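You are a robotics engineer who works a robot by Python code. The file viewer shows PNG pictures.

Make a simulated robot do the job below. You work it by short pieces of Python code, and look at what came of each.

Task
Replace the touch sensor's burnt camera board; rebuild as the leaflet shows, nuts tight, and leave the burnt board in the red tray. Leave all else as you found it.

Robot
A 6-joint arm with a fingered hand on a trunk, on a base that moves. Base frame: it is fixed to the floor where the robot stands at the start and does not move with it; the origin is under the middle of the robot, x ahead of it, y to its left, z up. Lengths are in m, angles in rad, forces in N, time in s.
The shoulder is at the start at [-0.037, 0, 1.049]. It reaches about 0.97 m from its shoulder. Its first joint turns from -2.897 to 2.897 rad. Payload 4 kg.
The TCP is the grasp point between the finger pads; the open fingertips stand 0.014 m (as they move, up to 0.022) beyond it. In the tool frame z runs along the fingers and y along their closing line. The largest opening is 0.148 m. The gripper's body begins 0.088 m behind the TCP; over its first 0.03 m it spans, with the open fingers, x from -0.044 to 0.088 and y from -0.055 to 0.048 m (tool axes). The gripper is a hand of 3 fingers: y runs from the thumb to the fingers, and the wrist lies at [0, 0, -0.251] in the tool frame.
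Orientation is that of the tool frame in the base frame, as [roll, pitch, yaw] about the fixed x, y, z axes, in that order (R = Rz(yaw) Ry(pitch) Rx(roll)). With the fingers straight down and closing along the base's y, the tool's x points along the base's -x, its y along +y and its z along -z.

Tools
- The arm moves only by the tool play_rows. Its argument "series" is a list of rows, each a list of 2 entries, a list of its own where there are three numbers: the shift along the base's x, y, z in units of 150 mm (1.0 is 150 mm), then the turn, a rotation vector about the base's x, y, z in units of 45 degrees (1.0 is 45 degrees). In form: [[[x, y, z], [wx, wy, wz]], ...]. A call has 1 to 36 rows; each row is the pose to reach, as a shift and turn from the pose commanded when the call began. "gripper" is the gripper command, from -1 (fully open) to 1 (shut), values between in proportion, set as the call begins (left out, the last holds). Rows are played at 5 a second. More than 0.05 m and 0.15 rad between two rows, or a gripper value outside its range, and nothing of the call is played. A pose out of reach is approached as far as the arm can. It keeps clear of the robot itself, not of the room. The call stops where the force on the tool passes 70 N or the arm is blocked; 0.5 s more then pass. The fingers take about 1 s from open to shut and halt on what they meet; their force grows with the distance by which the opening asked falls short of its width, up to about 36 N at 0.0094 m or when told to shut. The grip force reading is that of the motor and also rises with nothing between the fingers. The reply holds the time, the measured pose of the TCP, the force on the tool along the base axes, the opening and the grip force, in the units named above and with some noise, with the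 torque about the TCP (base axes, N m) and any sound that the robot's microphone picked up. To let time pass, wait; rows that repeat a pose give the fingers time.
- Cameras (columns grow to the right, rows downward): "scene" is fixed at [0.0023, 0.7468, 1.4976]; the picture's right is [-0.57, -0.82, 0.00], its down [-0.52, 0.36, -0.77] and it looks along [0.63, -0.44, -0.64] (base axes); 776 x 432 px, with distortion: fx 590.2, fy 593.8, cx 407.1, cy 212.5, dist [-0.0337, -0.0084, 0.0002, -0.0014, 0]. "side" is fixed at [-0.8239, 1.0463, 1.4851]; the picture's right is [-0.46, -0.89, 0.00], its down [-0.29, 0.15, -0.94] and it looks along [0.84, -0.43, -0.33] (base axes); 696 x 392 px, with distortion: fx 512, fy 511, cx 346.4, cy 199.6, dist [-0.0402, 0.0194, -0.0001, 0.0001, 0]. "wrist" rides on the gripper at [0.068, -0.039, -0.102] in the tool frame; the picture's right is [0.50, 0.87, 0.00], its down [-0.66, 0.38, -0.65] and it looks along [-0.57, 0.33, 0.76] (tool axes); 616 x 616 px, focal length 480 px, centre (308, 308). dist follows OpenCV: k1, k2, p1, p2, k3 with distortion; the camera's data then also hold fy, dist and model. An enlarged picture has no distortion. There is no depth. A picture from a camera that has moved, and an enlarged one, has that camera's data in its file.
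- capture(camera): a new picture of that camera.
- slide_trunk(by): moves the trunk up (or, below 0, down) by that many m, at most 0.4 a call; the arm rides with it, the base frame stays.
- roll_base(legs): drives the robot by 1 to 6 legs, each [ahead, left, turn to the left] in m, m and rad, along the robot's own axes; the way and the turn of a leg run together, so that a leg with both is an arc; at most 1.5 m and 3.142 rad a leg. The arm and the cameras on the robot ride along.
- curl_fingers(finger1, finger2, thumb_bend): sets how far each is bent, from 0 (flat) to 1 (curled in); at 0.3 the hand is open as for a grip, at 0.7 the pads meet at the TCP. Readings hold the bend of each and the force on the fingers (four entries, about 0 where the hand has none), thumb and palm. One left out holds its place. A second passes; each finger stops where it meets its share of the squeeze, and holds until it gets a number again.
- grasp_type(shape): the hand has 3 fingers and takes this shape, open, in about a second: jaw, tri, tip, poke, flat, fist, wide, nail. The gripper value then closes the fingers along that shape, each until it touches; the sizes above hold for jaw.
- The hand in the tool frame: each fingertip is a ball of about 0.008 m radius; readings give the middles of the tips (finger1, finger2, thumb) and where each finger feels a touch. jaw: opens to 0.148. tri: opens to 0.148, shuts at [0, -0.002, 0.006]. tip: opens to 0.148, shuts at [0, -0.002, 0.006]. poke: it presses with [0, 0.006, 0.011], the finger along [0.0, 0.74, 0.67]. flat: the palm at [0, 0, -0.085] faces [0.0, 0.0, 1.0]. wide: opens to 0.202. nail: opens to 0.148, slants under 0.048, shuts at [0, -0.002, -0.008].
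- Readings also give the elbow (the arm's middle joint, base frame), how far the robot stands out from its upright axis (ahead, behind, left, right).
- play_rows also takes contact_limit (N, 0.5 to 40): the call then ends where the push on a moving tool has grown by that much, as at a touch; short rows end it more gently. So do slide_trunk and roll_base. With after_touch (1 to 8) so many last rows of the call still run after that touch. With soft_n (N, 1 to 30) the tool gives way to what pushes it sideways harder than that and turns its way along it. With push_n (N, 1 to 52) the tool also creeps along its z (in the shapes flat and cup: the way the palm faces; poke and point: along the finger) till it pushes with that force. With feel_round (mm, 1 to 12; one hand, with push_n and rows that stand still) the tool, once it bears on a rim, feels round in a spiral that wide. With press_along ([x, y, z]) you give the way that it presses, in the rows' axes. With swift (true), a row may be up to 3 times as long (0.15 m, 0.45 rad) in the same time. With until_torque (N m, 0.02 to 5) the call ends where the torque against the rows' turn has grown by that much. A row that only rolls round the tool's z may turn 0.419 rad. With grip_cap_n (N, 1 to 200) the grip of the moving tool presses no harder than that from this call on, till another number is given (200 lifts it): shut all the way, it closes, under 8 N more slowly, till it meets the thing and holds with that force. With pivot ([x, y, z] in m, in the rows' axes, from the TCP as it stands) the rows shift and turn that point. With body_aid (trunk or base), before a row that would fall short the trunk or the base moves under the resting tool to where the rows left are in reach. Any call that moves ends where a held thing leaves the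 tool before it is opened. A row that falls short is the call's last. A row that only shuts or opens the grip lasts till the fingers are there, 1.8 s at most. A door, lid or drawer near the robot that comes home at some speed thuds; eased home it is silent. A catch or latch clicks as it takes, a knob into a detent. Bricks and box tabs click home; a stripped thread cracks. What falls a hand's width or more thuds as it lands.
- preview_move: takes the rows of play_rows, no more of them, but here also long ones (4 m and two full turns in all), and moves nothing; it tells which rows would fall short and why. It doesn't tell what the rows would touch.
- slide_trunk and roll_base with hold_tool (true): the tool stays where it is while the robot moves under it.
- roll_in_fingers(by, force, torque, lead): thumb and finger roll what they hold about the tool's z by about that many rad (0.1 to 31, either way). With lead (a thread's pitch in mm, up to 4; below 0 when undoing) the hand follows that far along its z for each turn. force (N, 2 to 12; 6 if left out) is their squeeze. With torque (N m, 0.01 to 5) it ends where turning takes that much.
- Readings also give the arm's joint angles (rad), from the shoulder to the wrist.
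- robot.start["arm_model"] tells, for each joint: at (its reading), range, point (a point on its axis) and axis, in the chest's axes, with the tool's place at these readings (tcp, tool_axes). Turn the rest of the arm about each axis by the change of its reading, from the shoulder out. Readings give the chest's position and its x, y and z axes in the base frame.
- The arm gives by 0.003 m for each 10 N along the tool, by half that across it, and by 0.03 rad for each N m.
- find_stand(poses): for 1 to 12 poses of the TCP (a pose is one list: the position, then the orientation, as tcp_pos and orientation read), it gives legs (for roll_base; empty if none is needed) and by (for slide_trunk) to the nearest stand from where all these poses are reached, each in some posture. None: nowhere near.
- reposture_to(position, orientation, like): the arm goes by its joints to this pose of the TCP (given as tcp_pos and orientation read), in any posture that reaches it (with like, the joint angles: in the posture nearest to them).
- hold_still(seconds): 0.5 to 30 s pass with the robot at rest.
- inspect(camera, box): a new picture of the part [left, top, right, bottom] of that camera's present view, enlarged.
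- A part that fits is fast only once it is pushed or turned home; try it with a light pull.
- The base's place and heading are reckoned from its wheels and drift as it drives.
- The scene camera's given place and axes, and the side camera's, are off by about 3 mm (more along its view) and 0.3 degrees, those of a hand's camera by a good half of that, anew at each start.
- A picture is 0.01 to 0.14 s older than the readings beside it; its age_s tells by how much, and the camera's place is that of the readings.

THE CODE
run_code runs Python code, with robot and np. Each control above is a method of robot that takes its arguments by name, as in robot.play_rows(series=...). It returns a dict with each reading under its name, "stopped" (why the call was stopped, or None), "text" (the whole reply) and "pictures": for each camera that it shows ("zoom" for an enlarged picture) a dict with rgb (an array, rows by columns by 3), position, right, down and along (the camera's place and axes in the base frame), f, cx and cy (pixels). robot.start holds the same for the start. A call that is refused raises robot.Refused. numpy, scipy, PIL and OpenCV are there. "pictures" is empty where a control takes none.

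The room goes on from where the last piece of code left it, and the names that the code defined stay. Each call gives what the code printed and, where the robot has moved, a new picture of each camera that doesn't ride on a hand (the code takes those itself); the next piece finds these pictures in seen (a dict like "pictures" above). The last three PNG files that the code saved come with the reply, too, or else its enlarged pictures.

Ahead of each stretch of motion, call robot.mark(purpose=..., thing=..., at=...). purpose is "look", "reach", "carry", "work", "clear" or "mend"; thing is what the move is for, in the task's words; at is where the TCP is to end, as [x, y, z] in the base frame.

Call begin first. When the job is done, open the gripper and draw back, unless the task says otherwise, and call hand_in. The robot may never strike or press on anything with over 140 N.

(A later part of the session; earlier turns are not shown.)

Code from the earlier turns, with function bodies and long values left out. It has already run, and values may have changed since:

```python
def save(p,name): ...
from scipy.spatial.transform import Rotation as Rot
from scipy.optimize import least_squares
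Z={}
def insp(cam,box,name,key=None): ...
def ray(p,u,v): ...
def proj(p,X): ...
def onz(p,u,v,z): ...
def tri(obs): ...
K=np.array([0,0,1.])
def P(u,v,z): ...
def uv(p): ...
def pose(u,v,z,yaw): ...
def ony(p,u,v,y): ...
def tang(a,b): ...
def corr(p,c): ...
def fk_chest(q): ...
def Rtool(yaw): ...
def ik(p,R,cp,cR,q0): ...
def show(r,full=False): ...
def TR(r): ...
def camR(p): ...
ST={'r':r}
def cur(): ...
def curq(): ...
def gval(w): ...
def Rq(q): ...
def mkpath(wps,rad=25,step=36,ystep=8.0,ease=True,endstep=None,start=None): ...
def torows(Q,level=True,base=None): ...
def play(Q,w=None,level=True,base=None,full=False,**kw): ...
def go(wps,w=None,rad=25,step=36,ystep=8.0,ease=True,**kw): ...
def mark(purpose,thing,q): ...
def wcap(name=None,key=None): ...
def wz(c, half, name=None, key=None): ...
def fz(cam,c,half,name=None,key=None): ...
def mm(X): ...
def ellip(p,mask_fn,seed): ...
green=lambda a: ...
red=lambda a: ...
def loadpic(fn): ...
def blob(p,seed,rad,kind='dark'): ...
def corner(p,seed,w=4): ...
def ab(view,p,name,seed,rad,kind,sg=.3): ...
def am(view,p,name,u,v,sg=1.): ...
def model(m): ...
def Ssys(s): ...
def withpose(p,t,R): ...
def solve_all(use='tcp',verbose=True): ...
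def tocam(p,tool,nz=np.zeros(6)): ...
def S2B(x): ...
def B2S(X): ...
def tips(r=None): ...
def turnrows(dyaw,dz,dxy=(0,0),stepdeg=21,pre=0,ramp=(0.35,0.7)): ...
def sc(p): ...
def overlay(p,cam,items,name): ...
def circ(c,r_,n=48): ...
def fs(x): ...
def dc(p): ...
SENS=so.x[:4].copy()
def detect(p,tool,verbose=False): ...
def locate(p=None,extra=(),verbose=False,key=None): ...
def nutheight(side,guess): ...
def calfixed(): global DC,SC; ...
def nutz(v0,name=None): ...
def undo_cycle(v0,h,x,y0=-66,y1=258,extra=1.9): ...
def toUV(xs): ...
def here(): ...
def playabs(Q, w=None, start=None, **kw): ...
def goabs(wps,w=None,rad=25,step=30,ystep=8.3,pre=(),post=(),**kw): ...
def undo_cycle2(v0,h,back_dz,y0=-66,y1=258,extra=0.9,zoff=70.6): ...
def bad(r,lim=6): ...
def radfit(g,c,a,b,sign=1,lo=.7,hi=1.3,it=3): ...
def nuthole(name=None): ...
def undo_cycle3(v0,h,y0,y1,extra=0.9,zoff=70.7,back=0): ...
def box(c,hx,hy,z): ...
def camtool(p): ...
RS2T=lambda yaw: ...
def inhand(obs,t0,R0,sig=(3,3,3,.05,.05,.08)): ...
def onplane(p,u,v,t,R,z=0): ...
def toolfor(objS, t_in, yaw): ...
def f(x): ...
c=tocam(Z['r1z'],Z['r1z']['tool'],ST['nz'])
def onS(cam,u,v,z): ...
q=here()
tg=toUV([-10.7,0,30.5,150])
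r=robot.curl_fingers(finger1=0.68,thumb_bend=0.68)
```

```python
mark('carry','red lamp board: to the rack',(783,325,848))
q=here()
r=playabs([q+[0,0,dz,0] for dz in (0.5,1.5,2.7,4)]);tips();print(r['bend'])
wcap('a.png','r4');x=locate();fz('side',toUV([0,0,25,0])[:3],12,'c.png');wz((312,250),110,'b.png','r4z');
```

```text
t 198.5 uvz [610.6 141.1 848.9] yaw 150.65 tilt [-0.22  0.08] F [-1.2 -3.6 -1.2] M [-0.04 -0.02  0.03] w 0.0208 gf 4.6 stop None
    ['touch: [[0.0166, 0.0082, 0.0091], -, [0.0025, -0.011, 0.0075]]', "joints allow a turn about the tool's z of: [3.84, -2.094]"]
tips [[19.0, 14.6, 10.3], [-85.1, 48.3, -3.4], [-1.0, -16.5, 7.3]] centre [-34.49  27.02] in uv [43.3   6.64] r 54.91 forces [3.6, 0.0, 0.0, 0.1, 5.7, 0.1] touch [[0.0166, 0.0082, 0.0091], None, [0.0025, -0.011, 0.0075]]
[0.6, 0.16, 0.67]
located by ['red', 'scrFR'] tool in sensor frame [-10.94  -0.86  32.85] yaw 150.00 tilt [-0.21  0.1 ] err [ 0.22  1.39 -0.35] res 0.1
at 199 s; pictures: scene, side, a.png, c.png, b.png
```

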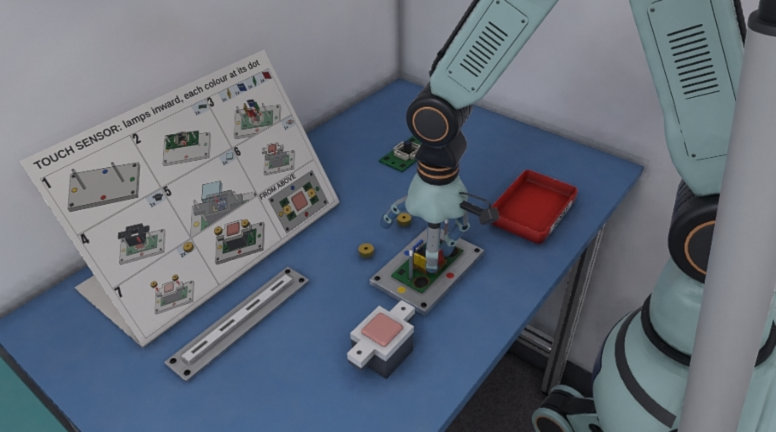

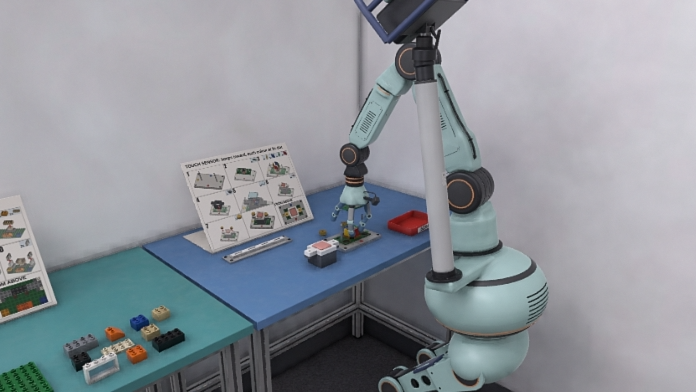

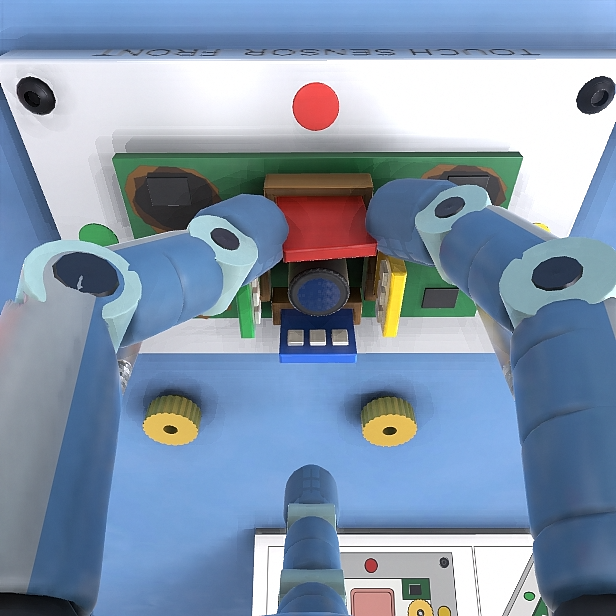

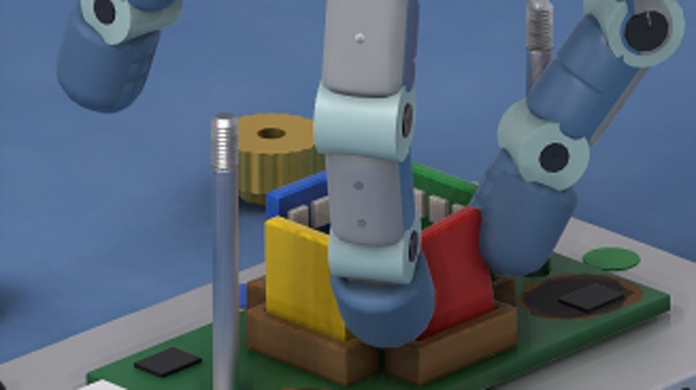

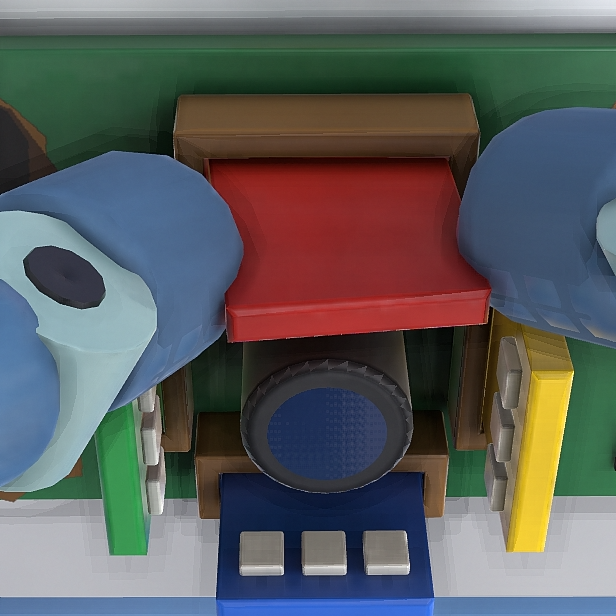

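```python
r=robot.curl_fingers(finger1=0.67,thumb_bend=0.648);ST['r']=r;show(r);tips();print(r['bend'])
wcap('a.png','r5');x=locate();fz('side',toUV([0,0,25,0])[:3],12,'c.png');wz((312,250),110,'b.png','r5z');
```

```text
t 199.8 uvz [610.5 143.9 849. ] yaw 150.65 tilt [-0.22  0.08] F [-0.6  1.1  0.9] M [-0.01  0.03 -0.02] w 0.0217 gf 2.3 stop None
tips [[16.9, 9.2, 8.0], [-88.8, 50.9, -5.0], [0.1, -23.4, 8.0]] centre [-40.62  18.21] in uv [44.33 -4.03] r 58.22 forces [2.7, 0.0, 0.1, 0.0, 2.2, 0.0] touch [[0.0142, 0.0045, 0.009], None, [0.0019, -0.0167, 0.0079]]
[0.63, 0.12, 0.64]
located by ['red', 'scrFL', 'scrFR'] tool in sensor frame [-10.31  -0.    33.57] yaw 149.97 tilt [-0.21  0.08] err [ 0.89 -0.49  0.28] res 0.1
at 200 s; pictures: scene, side, a.png, c.png, b.png
```

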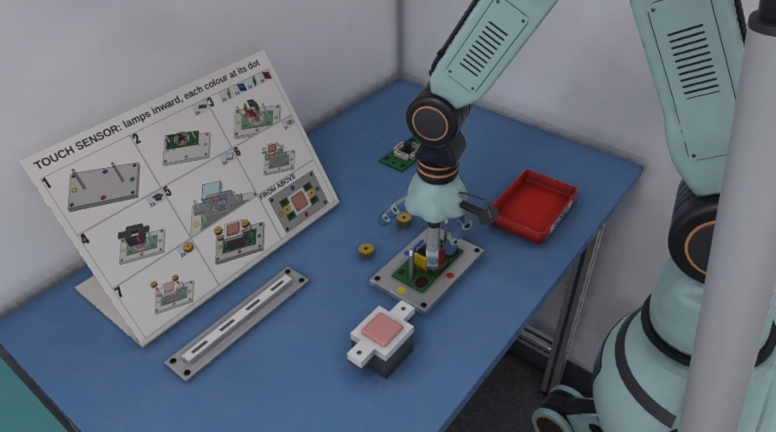

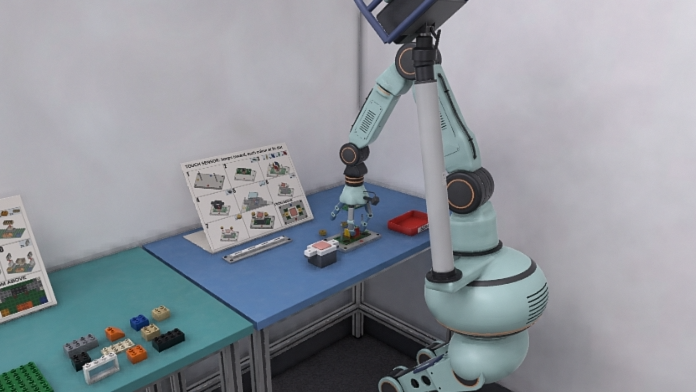

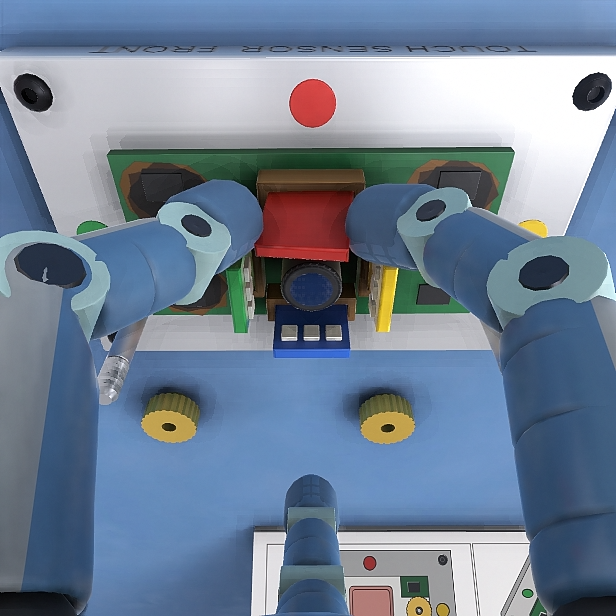

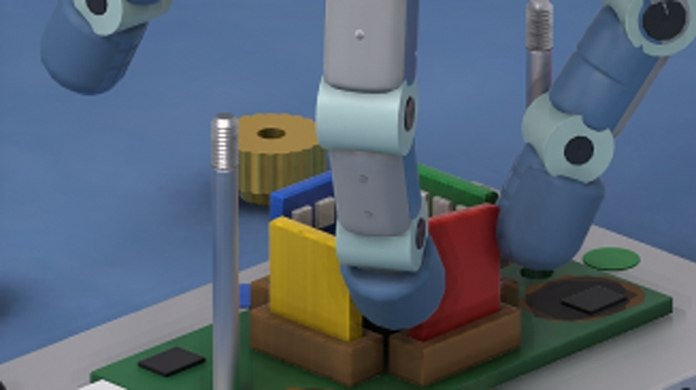

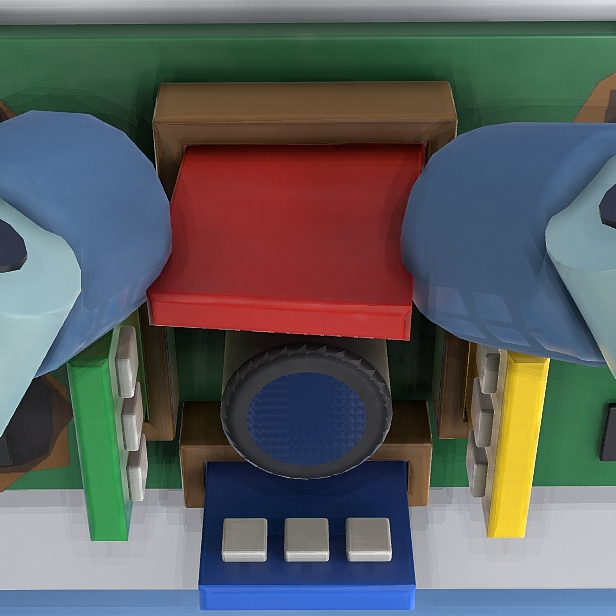

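```python
r=robot.curl_fingers(thumb_bend=0.662);ST['r']=r;show(r);tips();print(r['bend'])
wcap('a.png','r6');x=locate();fz('side',toUV([0,0,25,0])[:3],12,'c.png');wz((312,250),110,'b.png','r6z');
```

```text
t 200.7 uvz [610.1 143.7 848.9] yaw 150.65 tilt [-0.22  0.08] F [-1.1 -1.2  0.5] M [0.03 0.01 0.  ] w 0.0205 gf 6.9 stop None
tips [[18.1, 11.5, 9.0], [-88.8, 50.9, -5.0], [0.4, -17.7, 5.9]] centre [-37.54  25.26] in uv [45.1   3.62] r 57.32 forces [5.9, 0.0, 0.1, 0.0, 7.0, 0.1] touch [[0.0151, 0.0078, 0.0094], None, [0.0026, -0.0129, 0.0065]]
[0.62, 0.12, 0.65]
located by ['red', 'scrFL', 'scrFR'] tool in sensor frame [-10.77  -0.23  33.54] yaw 149.94 tilt [-0.21  0.07] err [ 0.81 -0.53  0.35] res 0.1
at 201 s; pictures: scene, side, a.png, c.png, b.png
```

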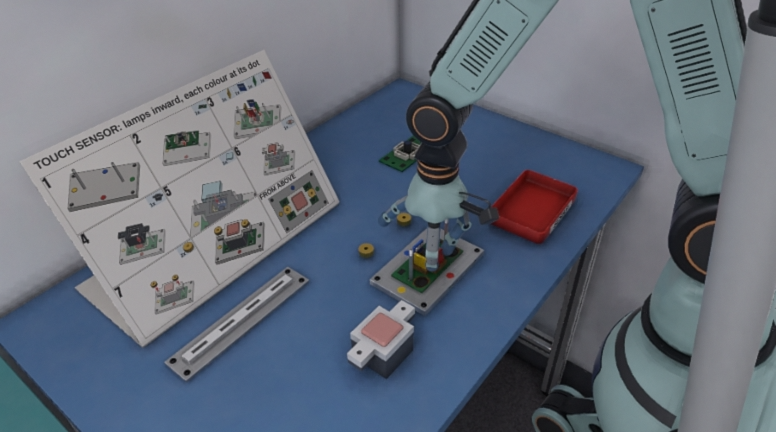

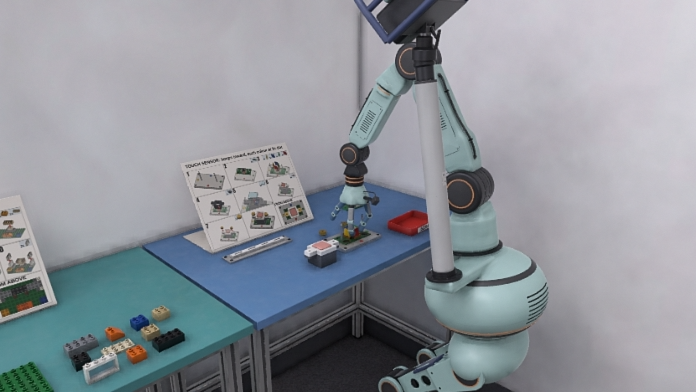

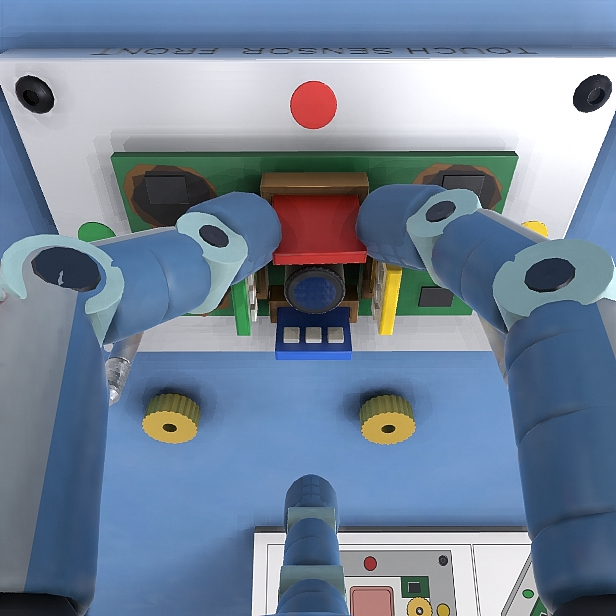

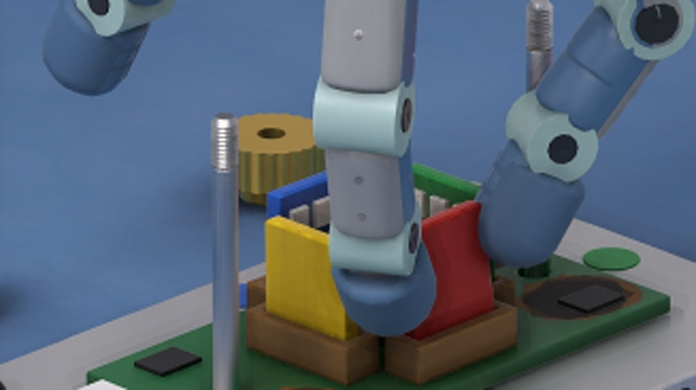

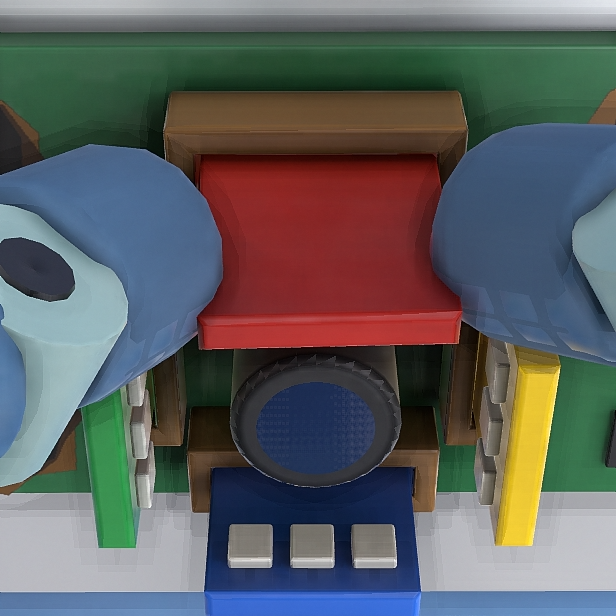

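```python
c=tocam(Z['r6z'],Z['r6z']['tool'],ST['nz'])
zd=fz('side',toUV([0,0,25,0])[:3],12,None);cd=dc(zd)
X,e=tri([(c,198.5,313.5),(cd,479,205)]);print('top outer right corner',B2S(X),e)
for z_ in (35,36,37,38,39): print(z_,onS(c,198,313,z_).round(1),onS(c,461,311,z_).round(1),onS(c,200,348,z_).round(1),onS(c,459,343,z_).round(1))
print(onS(c,200,155,12.4),onS(c,438,155,12.4),onS(c,164,130,12.4),onS(c,468,130,12.4))
```

```text
top outer right corner [-18.3888 -10.2757  36.3818] [0.45 0.45]
35 [-17.9 -10.6  35. ] [-18.1  13.3  35. ] [-14.1 -10.6  35. ] [-14.6  13.4  35. ]
36 [-18.6 -10.5  36. ] [-18.8  13.2  36. ] [-14.8 -10.5  36. ] [-15.3  13.2  36. ]
37 [-19.3 -10.4  37. ] [-19.4  13.   37. ] [-15.5 -10.4  37. ] [-16.   13.1  37. ]
38 [-20.  -10.3  38. ] [-20.1  12.9  38. ] [-16.2 -10.3  38. ] [-16.7  12.9  38. ]
39 [-20.6 -10.2  39. ] [-20.8  12.7  39. ] [-16.9 -10.2  39. ] [-17.4  12.8  39. ]
[-21.9741 -11.3936  12.4   ] [-21.9156  12.8083  12.4   ] [-24.7328 -14.8726  12.4   ] [-24.6604  15.6353  12.4   ]
at 201 s; pictures: 297_zoom.png
```

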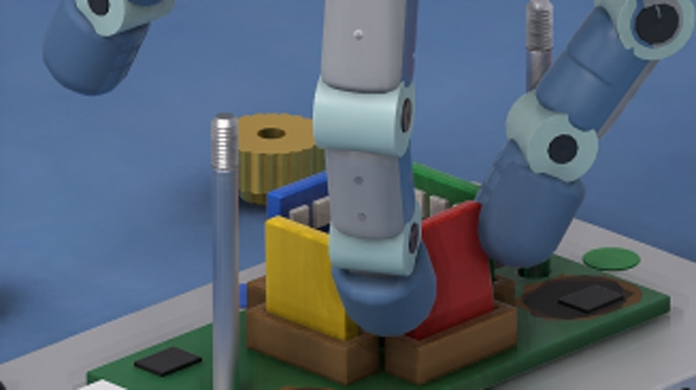

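```python
q=here();d=np.array([-3.0,-0.7,0,0])
r=playabs([q+d*.5,q+d,q+d+[0,0,1.5,0],q+d+[0,0,4,0],q+d+[0,0,8,0],q+d+[0,0,15,0],q+d+[0,0,25,0],q+d+[0,0,32,0]]);tips();print(r['bend'])
wcap('a.png','r7');x=locate();fz('side',toUV([0,0,45,0])[:3],15,'c.png','r7d');wz((312,240),90,'b.png','r7z');
```

```text
t 202.5 uvz [608.3 141.5 860. ] yaw 150.65 tilt [-0.22  0.08] F [-0.6  0.3 -0.3] M [-0.04 -0.01 -0.03] w 0.009 gf 0.0 stop stopped in row 7: the held thing left the tool; the commanded pose is now the measured one
    ["joints allow a turn about the tool's z of: [3.84, -2.094]", 'stopped in row 7: the held thing left the tool; the commanded pose is now the measured one']
tips [[12.7, 4.9, 5.6], [-88.8, 50.9, -5.0], [0.5, -14.5, 5.5]] centre [-39.68  24.3 ] in uv [46.5   1.74] r 55.86 forces [0.1, 0.1, 0.0, 0.1, 0.0, 0.0] touch None
[0.67, 0.12, 0.66]
located by ['red', 'green', 'scrFL', 'scrFR'] tool in sensor frame [-13.25  -0.63  44.42] yaw 150.03 tilt [-0.19  0.09] err [0.19 1.17 0.12] res 0.8
at 203 s; pictures: scene, side, a.png, c.png, b.png
```

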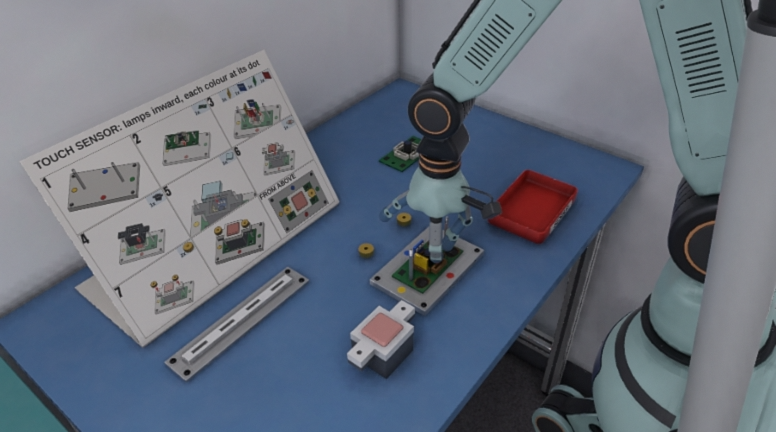

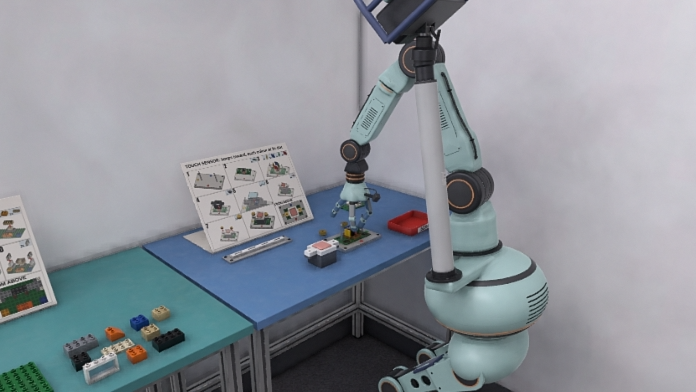

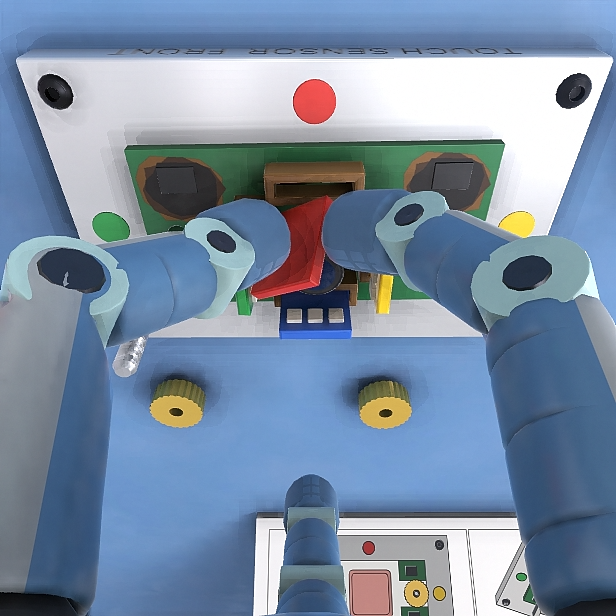

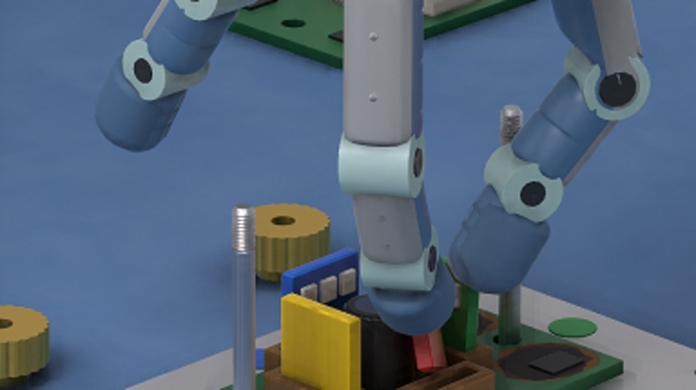

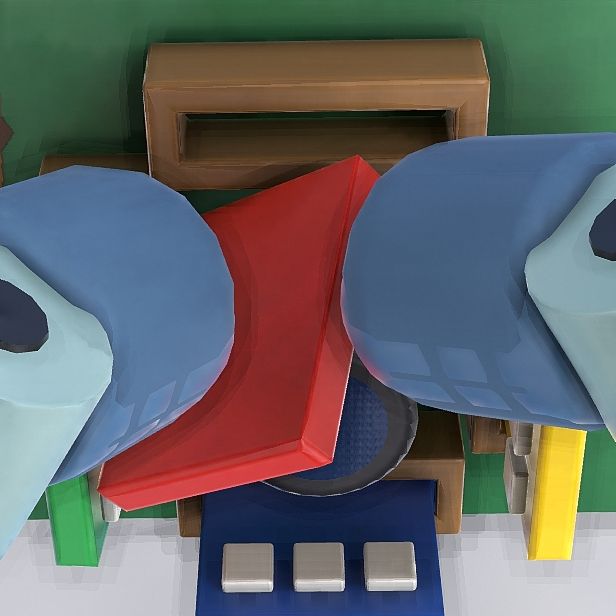

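```python
wcap(None,'r8');x=locate();wz((300,250),75,'a.png','r8z');fz('side',toUV([0,0,25,0])[:3],10,'c.png','r8d');fz('scene',toUV([0,0,25,0])[:3],22,'b.png','r8s');
```

```text
located by ['red', 'green', 'scrFL', 'scrFR'] tool in sensor frame [-13.25  -0.63  44.42] yaw 150.03 tilt [-0.19  0.09] err [0.19 1.17 0.12] res 0.8
at 203 s; pictures: a.png, c.png, b.png
```

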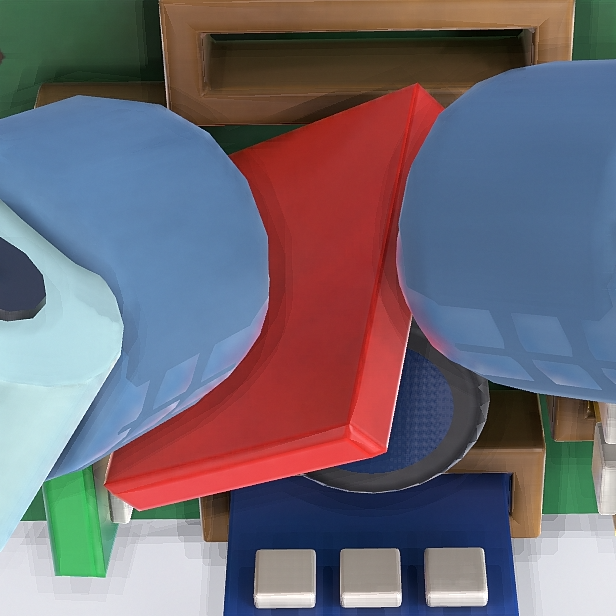

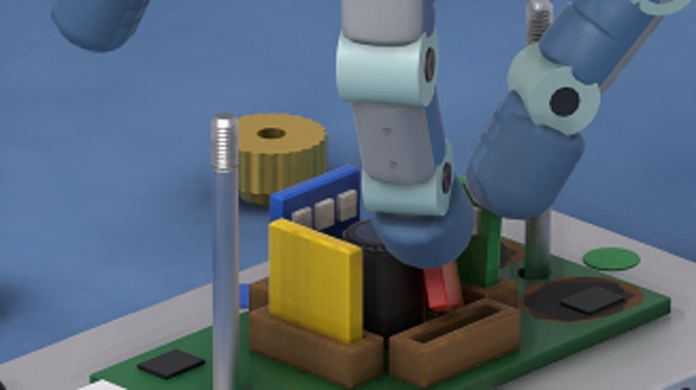

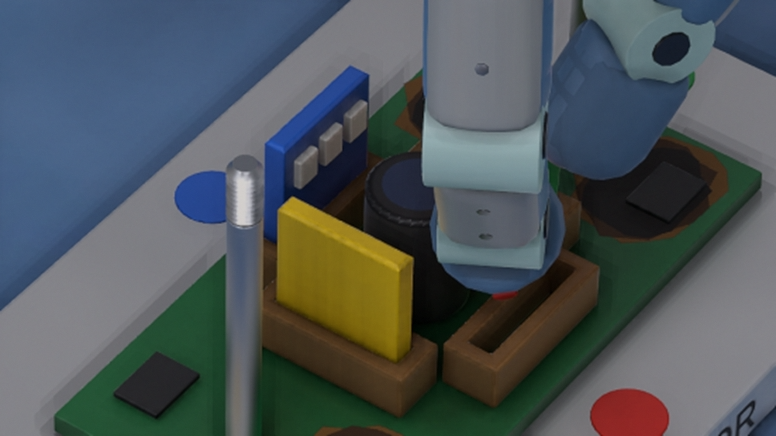

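```python
c=tocam(Z['r8z'],Z['r8z']['tool'],ST['nz']);cd=dc(Z['r8d'])
# card frame: x outward normal is -x (as red in the sensor), y width, z up, origin top centre
def cardpts(x,H):
    R=Rot.from_rotvec(x[3:6]).as_matrix();return lambda a,b,c_: x[:3]+R@np.array([a*2,b*11.9,-c_*H])
def f(x):
    pt=cardpts(x,x[6]);r=[]
    for X,u,v in [((-1,-1,0),104,484),((-1,1,0),348,427),((1,1,0),387,453),((1,-1,0),140,511),((-1,1,1),417,82)]:
        r+=list((proj(c,S2B(pt(*X)))-[u,v])/2)
    a,b=proj(c,S2B([pt(-1,1,1),pt(-1,-1,1)]));n=np.array([-(b-a)[1],(b-a)[0]])/np.linalg.norm(b-a);r.append((np.array([230,155])-a)@n/1.5)
    r+=list((proj(cd,S2B(pt(-1,1,1)))-[446,313])/3);r+=list((proj(cd,S2B(pt(1,1,1)))-[428,308])/3)
    r.append((x[6]-30)/1.)
    return np.array(r)
so=least_squares(f,[-8,-8,35,0.3,0.3,0.5,30],loss='soft_l1');print(so.x,so.fun.round(1));RC=so.x.copy()
pt=cardpts(RC,RC[6])
for a in(-1,1):
  for b in(-1,1):
    for c_ in(0,1): print((a,b,c_),pt(a,b,c_).round(1))
print(Rot.from_rotvec(RC[3:6]).as_matrix())
def cardwire(pt):
    it=[('poly',[S2B(pt(a,b,c_)) for b,c_ in((-1,0),(1,0),(1,1),(-1,1))]) for a in(-1,1)]
    return it
overlay(Z['r8z'],c,cardwire(pt),'a.png');overlay(Z['r8d'],cd,cardwire(pt),'b.png');overlay(Z['r8s'],sc(Z['r8s']),cardwire(pt),'c.png')
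```

```text
[-2.1782 -9.3231 38.2851  0.3117  0.3393  0.64   28.8269] [-0.3  1.2  0.4 -0.7 -0.7  0.2  0.4 -0.3  0.3  0.4 -0.4  0.2 -0.9  0.1  1.8 -1.2]
(-1, -1, 0) [  2.6 -19.6  34.1]
(-1, -1, 1) [ -9.  -14.5   8.2]
(-1, 1, 0) [-9.9 -1.5 43.3]
(-1, 1, 1) [-21.5   3.6  17.3]
(1, -1, 0) [  5.6 -17.1  33.3]
(1, -1, 1) [ -5.9 -12.    7.4]
(1, 1, 0) [-6.9  1.  42.4]
(1, 1, 1) [-18.5   6.1  16.5]
[[ 0.751  -0.5255  0.3999]
 [ 0.6259  0.7595 -0.1773]
 [-0.2105  0.3835  0.8993]]
at 203 s; pictures: a.png, b.png, c.png
```

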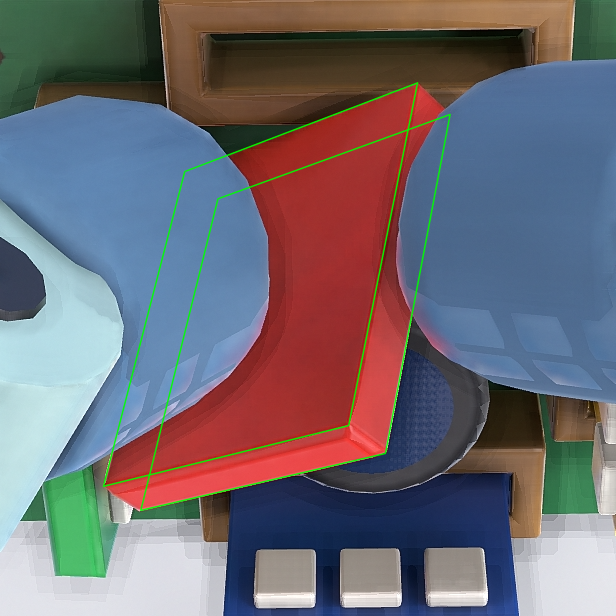

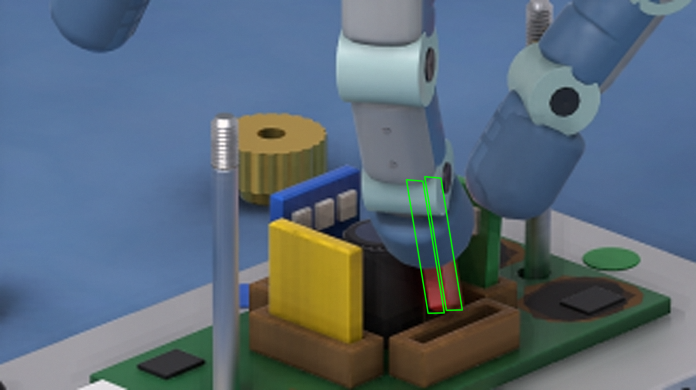

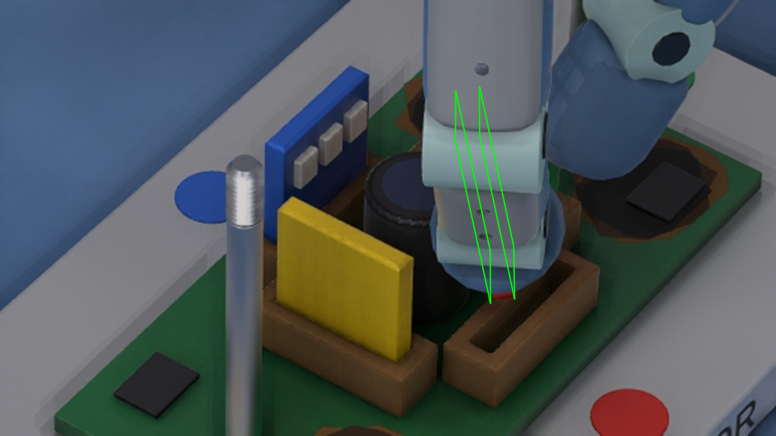

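```python
q=here();tg=toUV([-10.5,0.25,60,39.8])
mark('mend','red lamp board: pick it up again by its high corner',toUV([-10.5,0.25,43,39.8]))
r=playabs([q+[0,0,dz,0] for dz in (3,10,22,34,42)],w=12.5,grip_cap_n=6);tips()
q=here()
r=goabs([(tg[0],tg[1],q[2]+2,60),tg],rad=12,step=8);tips();print(r['bend'],r['shape'])
wcap('a.png','r9');x=locate(key='r9');wz((312,220),90,'b.png','r9z');fz('scene',toUV([0,0,35,0])[:3],28,'c.png','r9s');
```

```text
t 204.0 uvz [607.  144.9 903.1] yaw 150.65 tilt [-0.22  0.08] F [ 0.3  0.9 -0.4] M [ 0.04 -0.02  0.01] w 0.0245 gf 0.1 stop None
    ["joints allow a turn about the tool's z of: [3.84, -2.094]"]
tips [[11.8, 6.8, 5.5], [-34.2, 20.3, 5.7], [0.3, -13.8, 5.8]] centre [-13.07   7.17] in uv [14.91 -0.15] r 24.87 forces [0.0, 0.0, 0.0, 0.0, 0.0, 0.0] touch None
t 207.9 uvz [610.3 144.3 876. ] yaw 40.64 tilt [-0.22  0.08] F [ 0.9 -0.3  0.8] M [-0.01 -0.02  0.01] w 0.0138 gf 0.1 stop None
    ["joints allow a turn about the tool's z of: [1.745, -4.014]"]
tips [[11.8, 6.8, 5.5], [-12.1, 7.0, 6.2], [0.3, -13.8, 5.8]] centre [-0.21 -0.01] in uv [-0.16 -0.13] r 13.8 forces [0.0, 0.0, 0.1, 0.0, 0.0, 0.1] touch None
[0.67, 0.67, 0.66] tip
located by ['blue'] tool in sensor frame [-10.77   0.59  60.56] yaw 39.77 tilt [-0.2   0.07] err [ 0.59 -0.38  0.26] res 0.1
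at 208 s; pictures: scene, side, a.png, b.png, c.png
```

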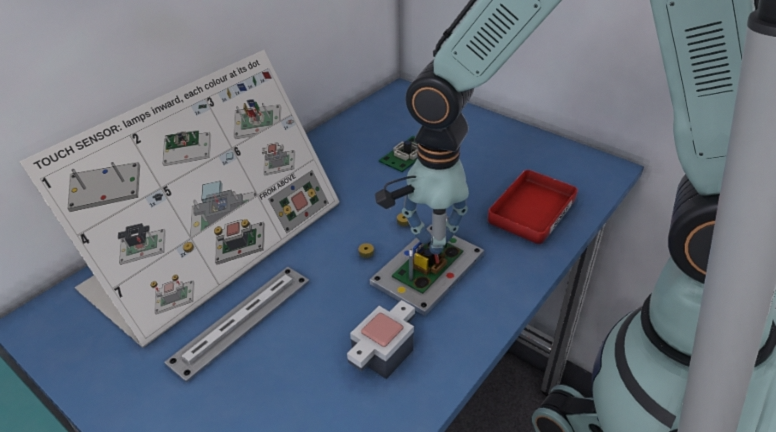

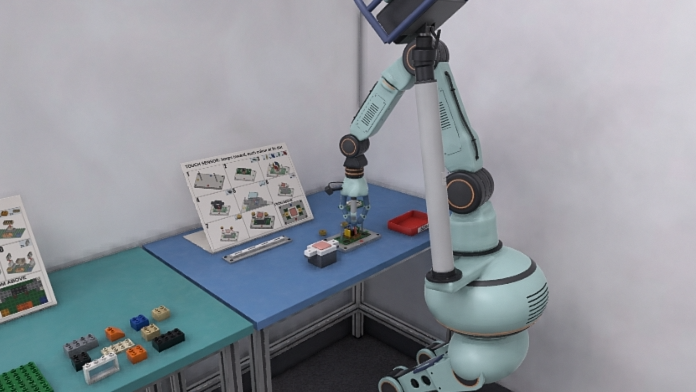

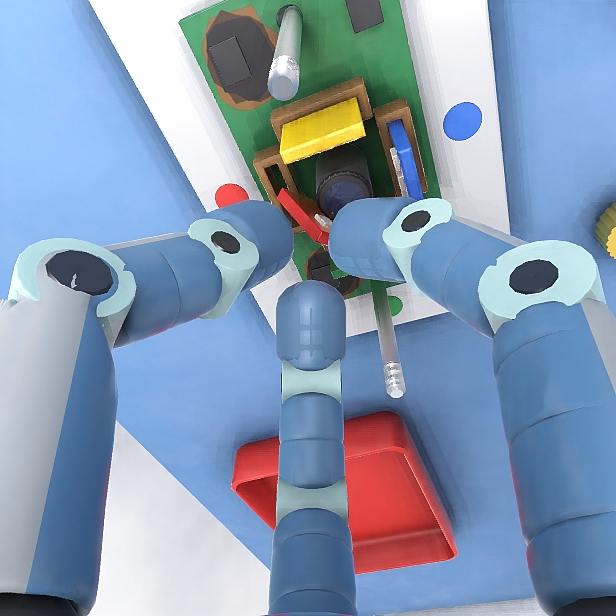

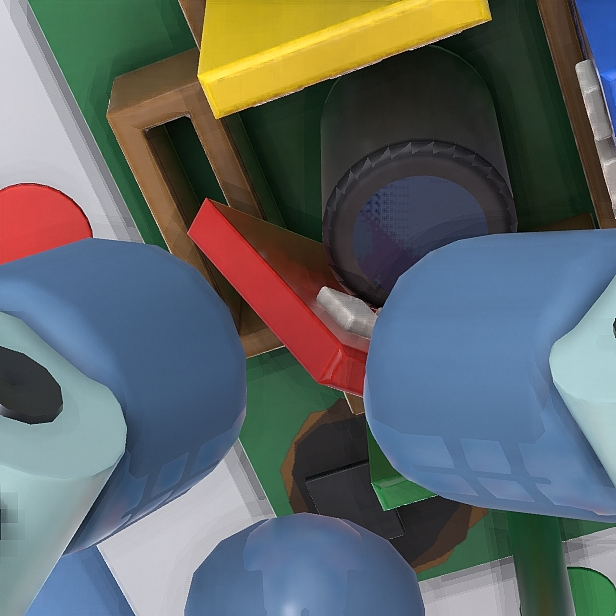

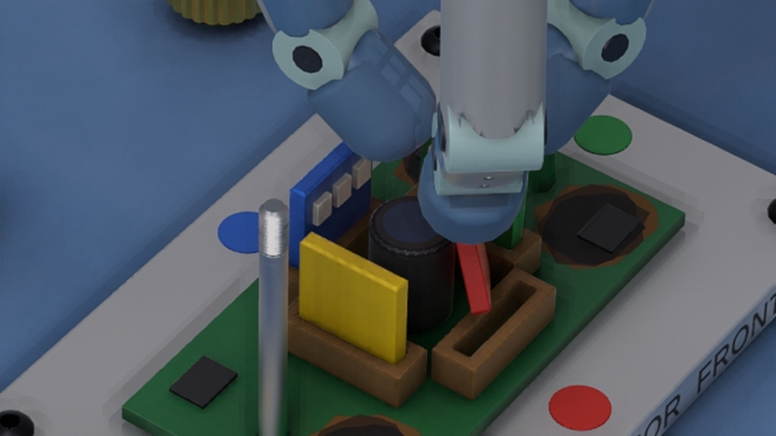

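```python
c8=c;c9=tocam(Z['r9z'],Z['r9z']['tool'],ST['nz']);cs9=sc(Z['r9s'])
def f2(x):
    pt=cardpts(x,x[6]);r=list(f_old(x))
    for cam,X,u,v,sg in [(c9,(-1,1,1),187,234,3),(c9,(1,1,1),207,198,3),(c9,(-1,1,0),320,384,3),(c9,(1,1,0),341,343,3),(cs9,(-1,1,1),491,309,2),(cs9,(1,1,1),472,313,2)]:
        r+=list((proj(cam,S2B(pt(*X)))-[u,v])/sg)
    return np.array(r)
f_old=f
so=least_squares(f2,RC,loss='soft_l1');print(so.x,so.fun.round(1));RC=so.x.copy();pt=cardpts(RC,RC[6])
Rr=Rot.from_rotvec(RC[3:6]).as_matrix();print(Rr,pt(0,1,0),pt(0,-1,0),pt(0,1,1))
overlay(Z['r9z'],c9,cardwire(pt),'a.png')
zb=37.0;top=pt(0,1,0);e=top-Rr[:,2]*(top[2]-zb)/Rr[2,2];hdir=np.cross(K,Rr[:,0]);hdir/=np.linalg.norm(hdir);print('edge at ball height',e,hdir,np.degrees(np.arctan2(hdir[1],hdir[0]))-90)
```

```text
[-2.8251 -9.2289 39.0441  0.3147  0.3413  0.6426 28.5288] [-0.2  0.9  0.9 -1.  -0.  -0.   0.6 -0.5  1.   0.2 -0.4  0.8 -2.2  0.7  0.5 -1.5  1.3  0.5  1.   0.5  0.6  1.1  1.3  1.7 -0.   1.1 -0.1  0.9]
[[ 0.7489 -0.5264  0.4026]
 [ 0.6284  0.7571 -0.1787]
 [-0.2107  0.3868  0.8978]] [-9.0899 -0.2193 43.6472] [  3.4396 -18.2386  34.441 ] [-20.5751   4.88    18.0351]
edge at ball height [-12.0707   1.1042  37.    ] [-0.6428  0.766   0.    ] 39.99963369476737
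at 208 s; pictures: a.png
```

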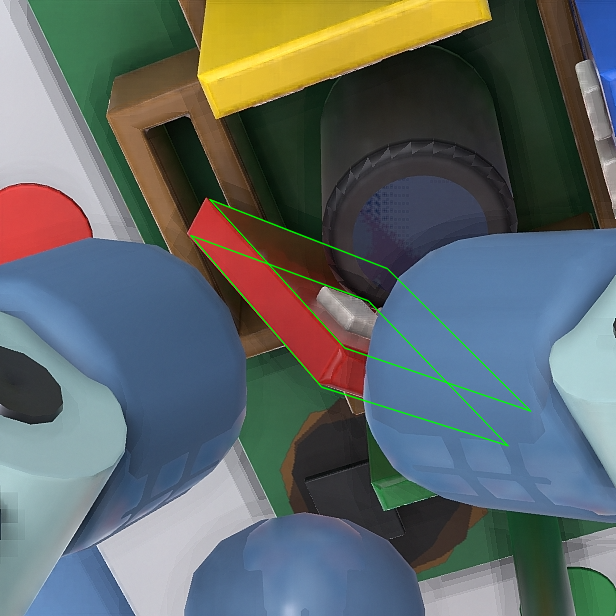

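```python
q=here();tg=toUV([-10.4,0.55,43.2,40])
r=playabs([q+(tg-q)*f_ for f_ in (.2,.5,.75,.92,1)]);tips();wcap();x=locate();wz((312,250),90,'a.png')
if max(r['finger forces'])<1.5 and np.abs(x[:3]-[-10.4,0.55,43.2]).max()<1.3:
    q=here();r=playabs([tg]*7,w=0,grip_cap_n=6);tips();wcap(None,'r10');x=locate();wz((312,250),90,'b.png','r10z');fz('scene',toUV([0,0,35,0])[:3],28,'c.png','r10s');
```

```text
t 209.0 uvz [611.7 143.3 859.1] yaw 40.64 tilt [-0.22  0.08] F [-1.2 -1.  -0.4] M [-0.01 -0.01 -0.01] w 0.0138 gf 0.0 stop None
    ["joints allow a turn about the tool's z of: [1.745, -4.014]"]
tips [[11.8, 6.8, 5.5], [-12.1, 7.0, 6.2], [0.3, -13.8, 5.8]] centre [-0.21 -0.01] in uv [-0.16 -0.13] r 13.8 forces [0.1, 0.0, 0.0, 0.0, 0.0, 0.0] touch None
located by ['blue'] tool in sensor frame [-9.22  0.04 43.46] yaw 39.85 tilt [-0.2   0.09] err [0.81 0.16 0.07] res 0.1
t 210.9 uvz [610.1 144.5 858.5] yaw 40.76 tilt [-0.18  0.12] F [-0.2  1.1  0.7] M [ 0.01 -0.07 -0.02] w 0.0 gf 4.3 stop None
    ['mean force: [0.43, -0.08, 0.81]', 'touch: [[0.0019, 0.0021, 0.0084], [-0.0036, 0.0039, 0.0072], [-0.0006, -0.0007, 0.0084]]', "joints allow a turn about the tool's z of: [1.745, -4.014]"]
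tips [[7.8, 3.2, 6.6], [-9.3, 3.7, 6.6], [-0.5, -6.3, 4.7]] centre [-0.78  2.32] in uv [ 0.92 -2.27] r 8.63 forces [5.1, 4.0, 0.0, 0.0, 2.5, 0.1] touch [[0.0019, 0.0021, 0.0084], [-0.0036, 0.0039, 0.0072], [-0.0006, -0.0007, 0.0084]]
located by ['blue'] tool in sensor frame [-10.61   0.7   43.18] yaw 39.88 tilt [-0.15  0.11] err [ 1.01 -0.46  0.39] res 0.1
at 211 s; pictures: scene, side, a.png, b.png, c.png
```

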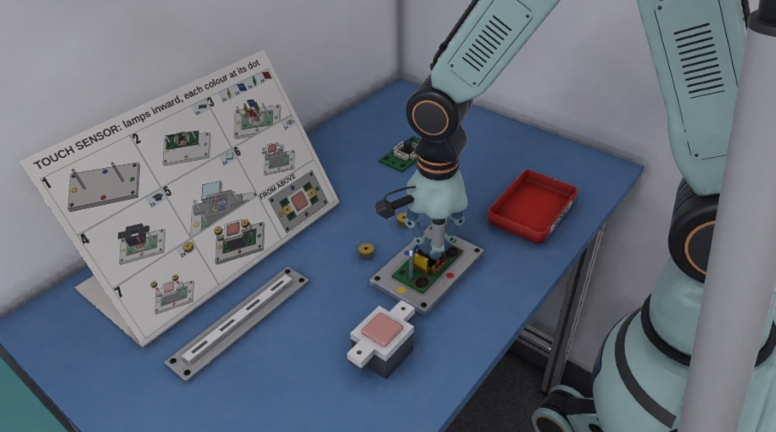

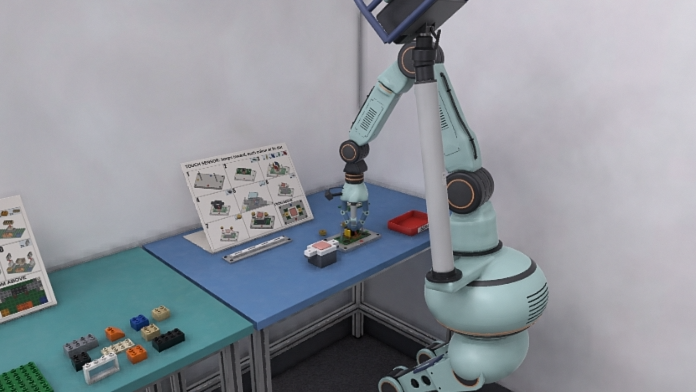

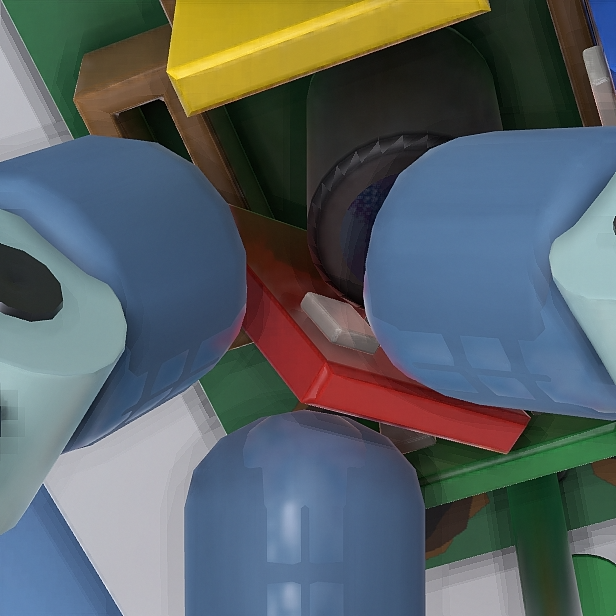

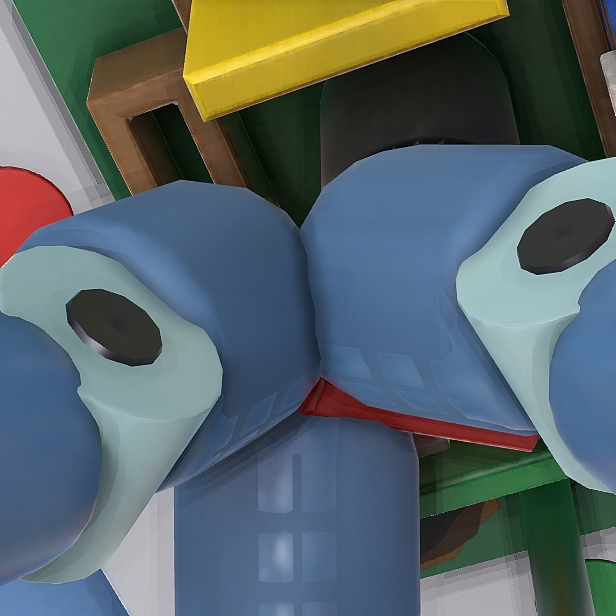

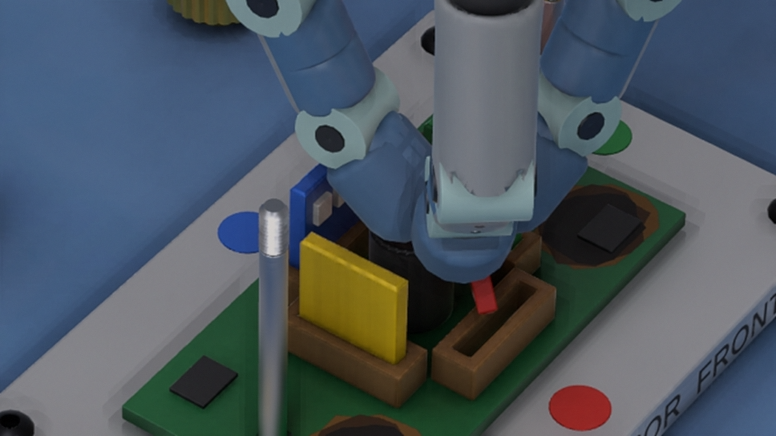

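```python
mark('carry','red lamp board: to the rack',(783,475,848))
q=here()
r=playabs([q+[0,0,dz,0] for dz in (1,3,7,13,21,30,40,50,57)]);tips()
wcap('a.png','r11');x=locate();fz('scene',toUV([-8,-5,82,0])[:3],22,'c.png','r11s');fz('side',toUV([-8,-5,82,0])[:3],11,'b.png','r11d');
```

```text
t 213.2 uvz [610.  143.4 915.3] yaw 40.76 tilt [-0.22  0.08] F [-0.1 -0.1  0.9] M [-0.03  0.02 -0.02] w 0.001 gf 4.2 stop None
    ['touch: [[0.0025, 0.0035, 0.0075], [-0.0029, 0.0025, 0.0076], [-0.0007, -0.0009, 0.0072]]', "joints allow a turn about the tool's z of: [1.92, -4.014]"]
tips [[6.7, 3.0, 5.8], [-9.3, 3.7, 6.6], [-0.5, -6.3, 4.7]] centre [-1.37  1.81] in uv [ 0.14 -2.26] r 8.15 forces [5.1, 4.8, 0.0, 0.1, 2.1, 0.0] touch [[0.0025, 0.0035, 0.0075], [-0.0029, 0.0025, 0.0076], [-0.0007, -0.0009, 0.0072]]
located by ['red', 'blue', 'scrBR'] tool in sensor frame [-11.46   0.14  99.41] yaw 39.93 tilt [-0.25  0.06] err [ 0.21  0.11 -0.19] res 0.8
at 213 s; pictures: scene, side, a.png, c.png, b.png
```

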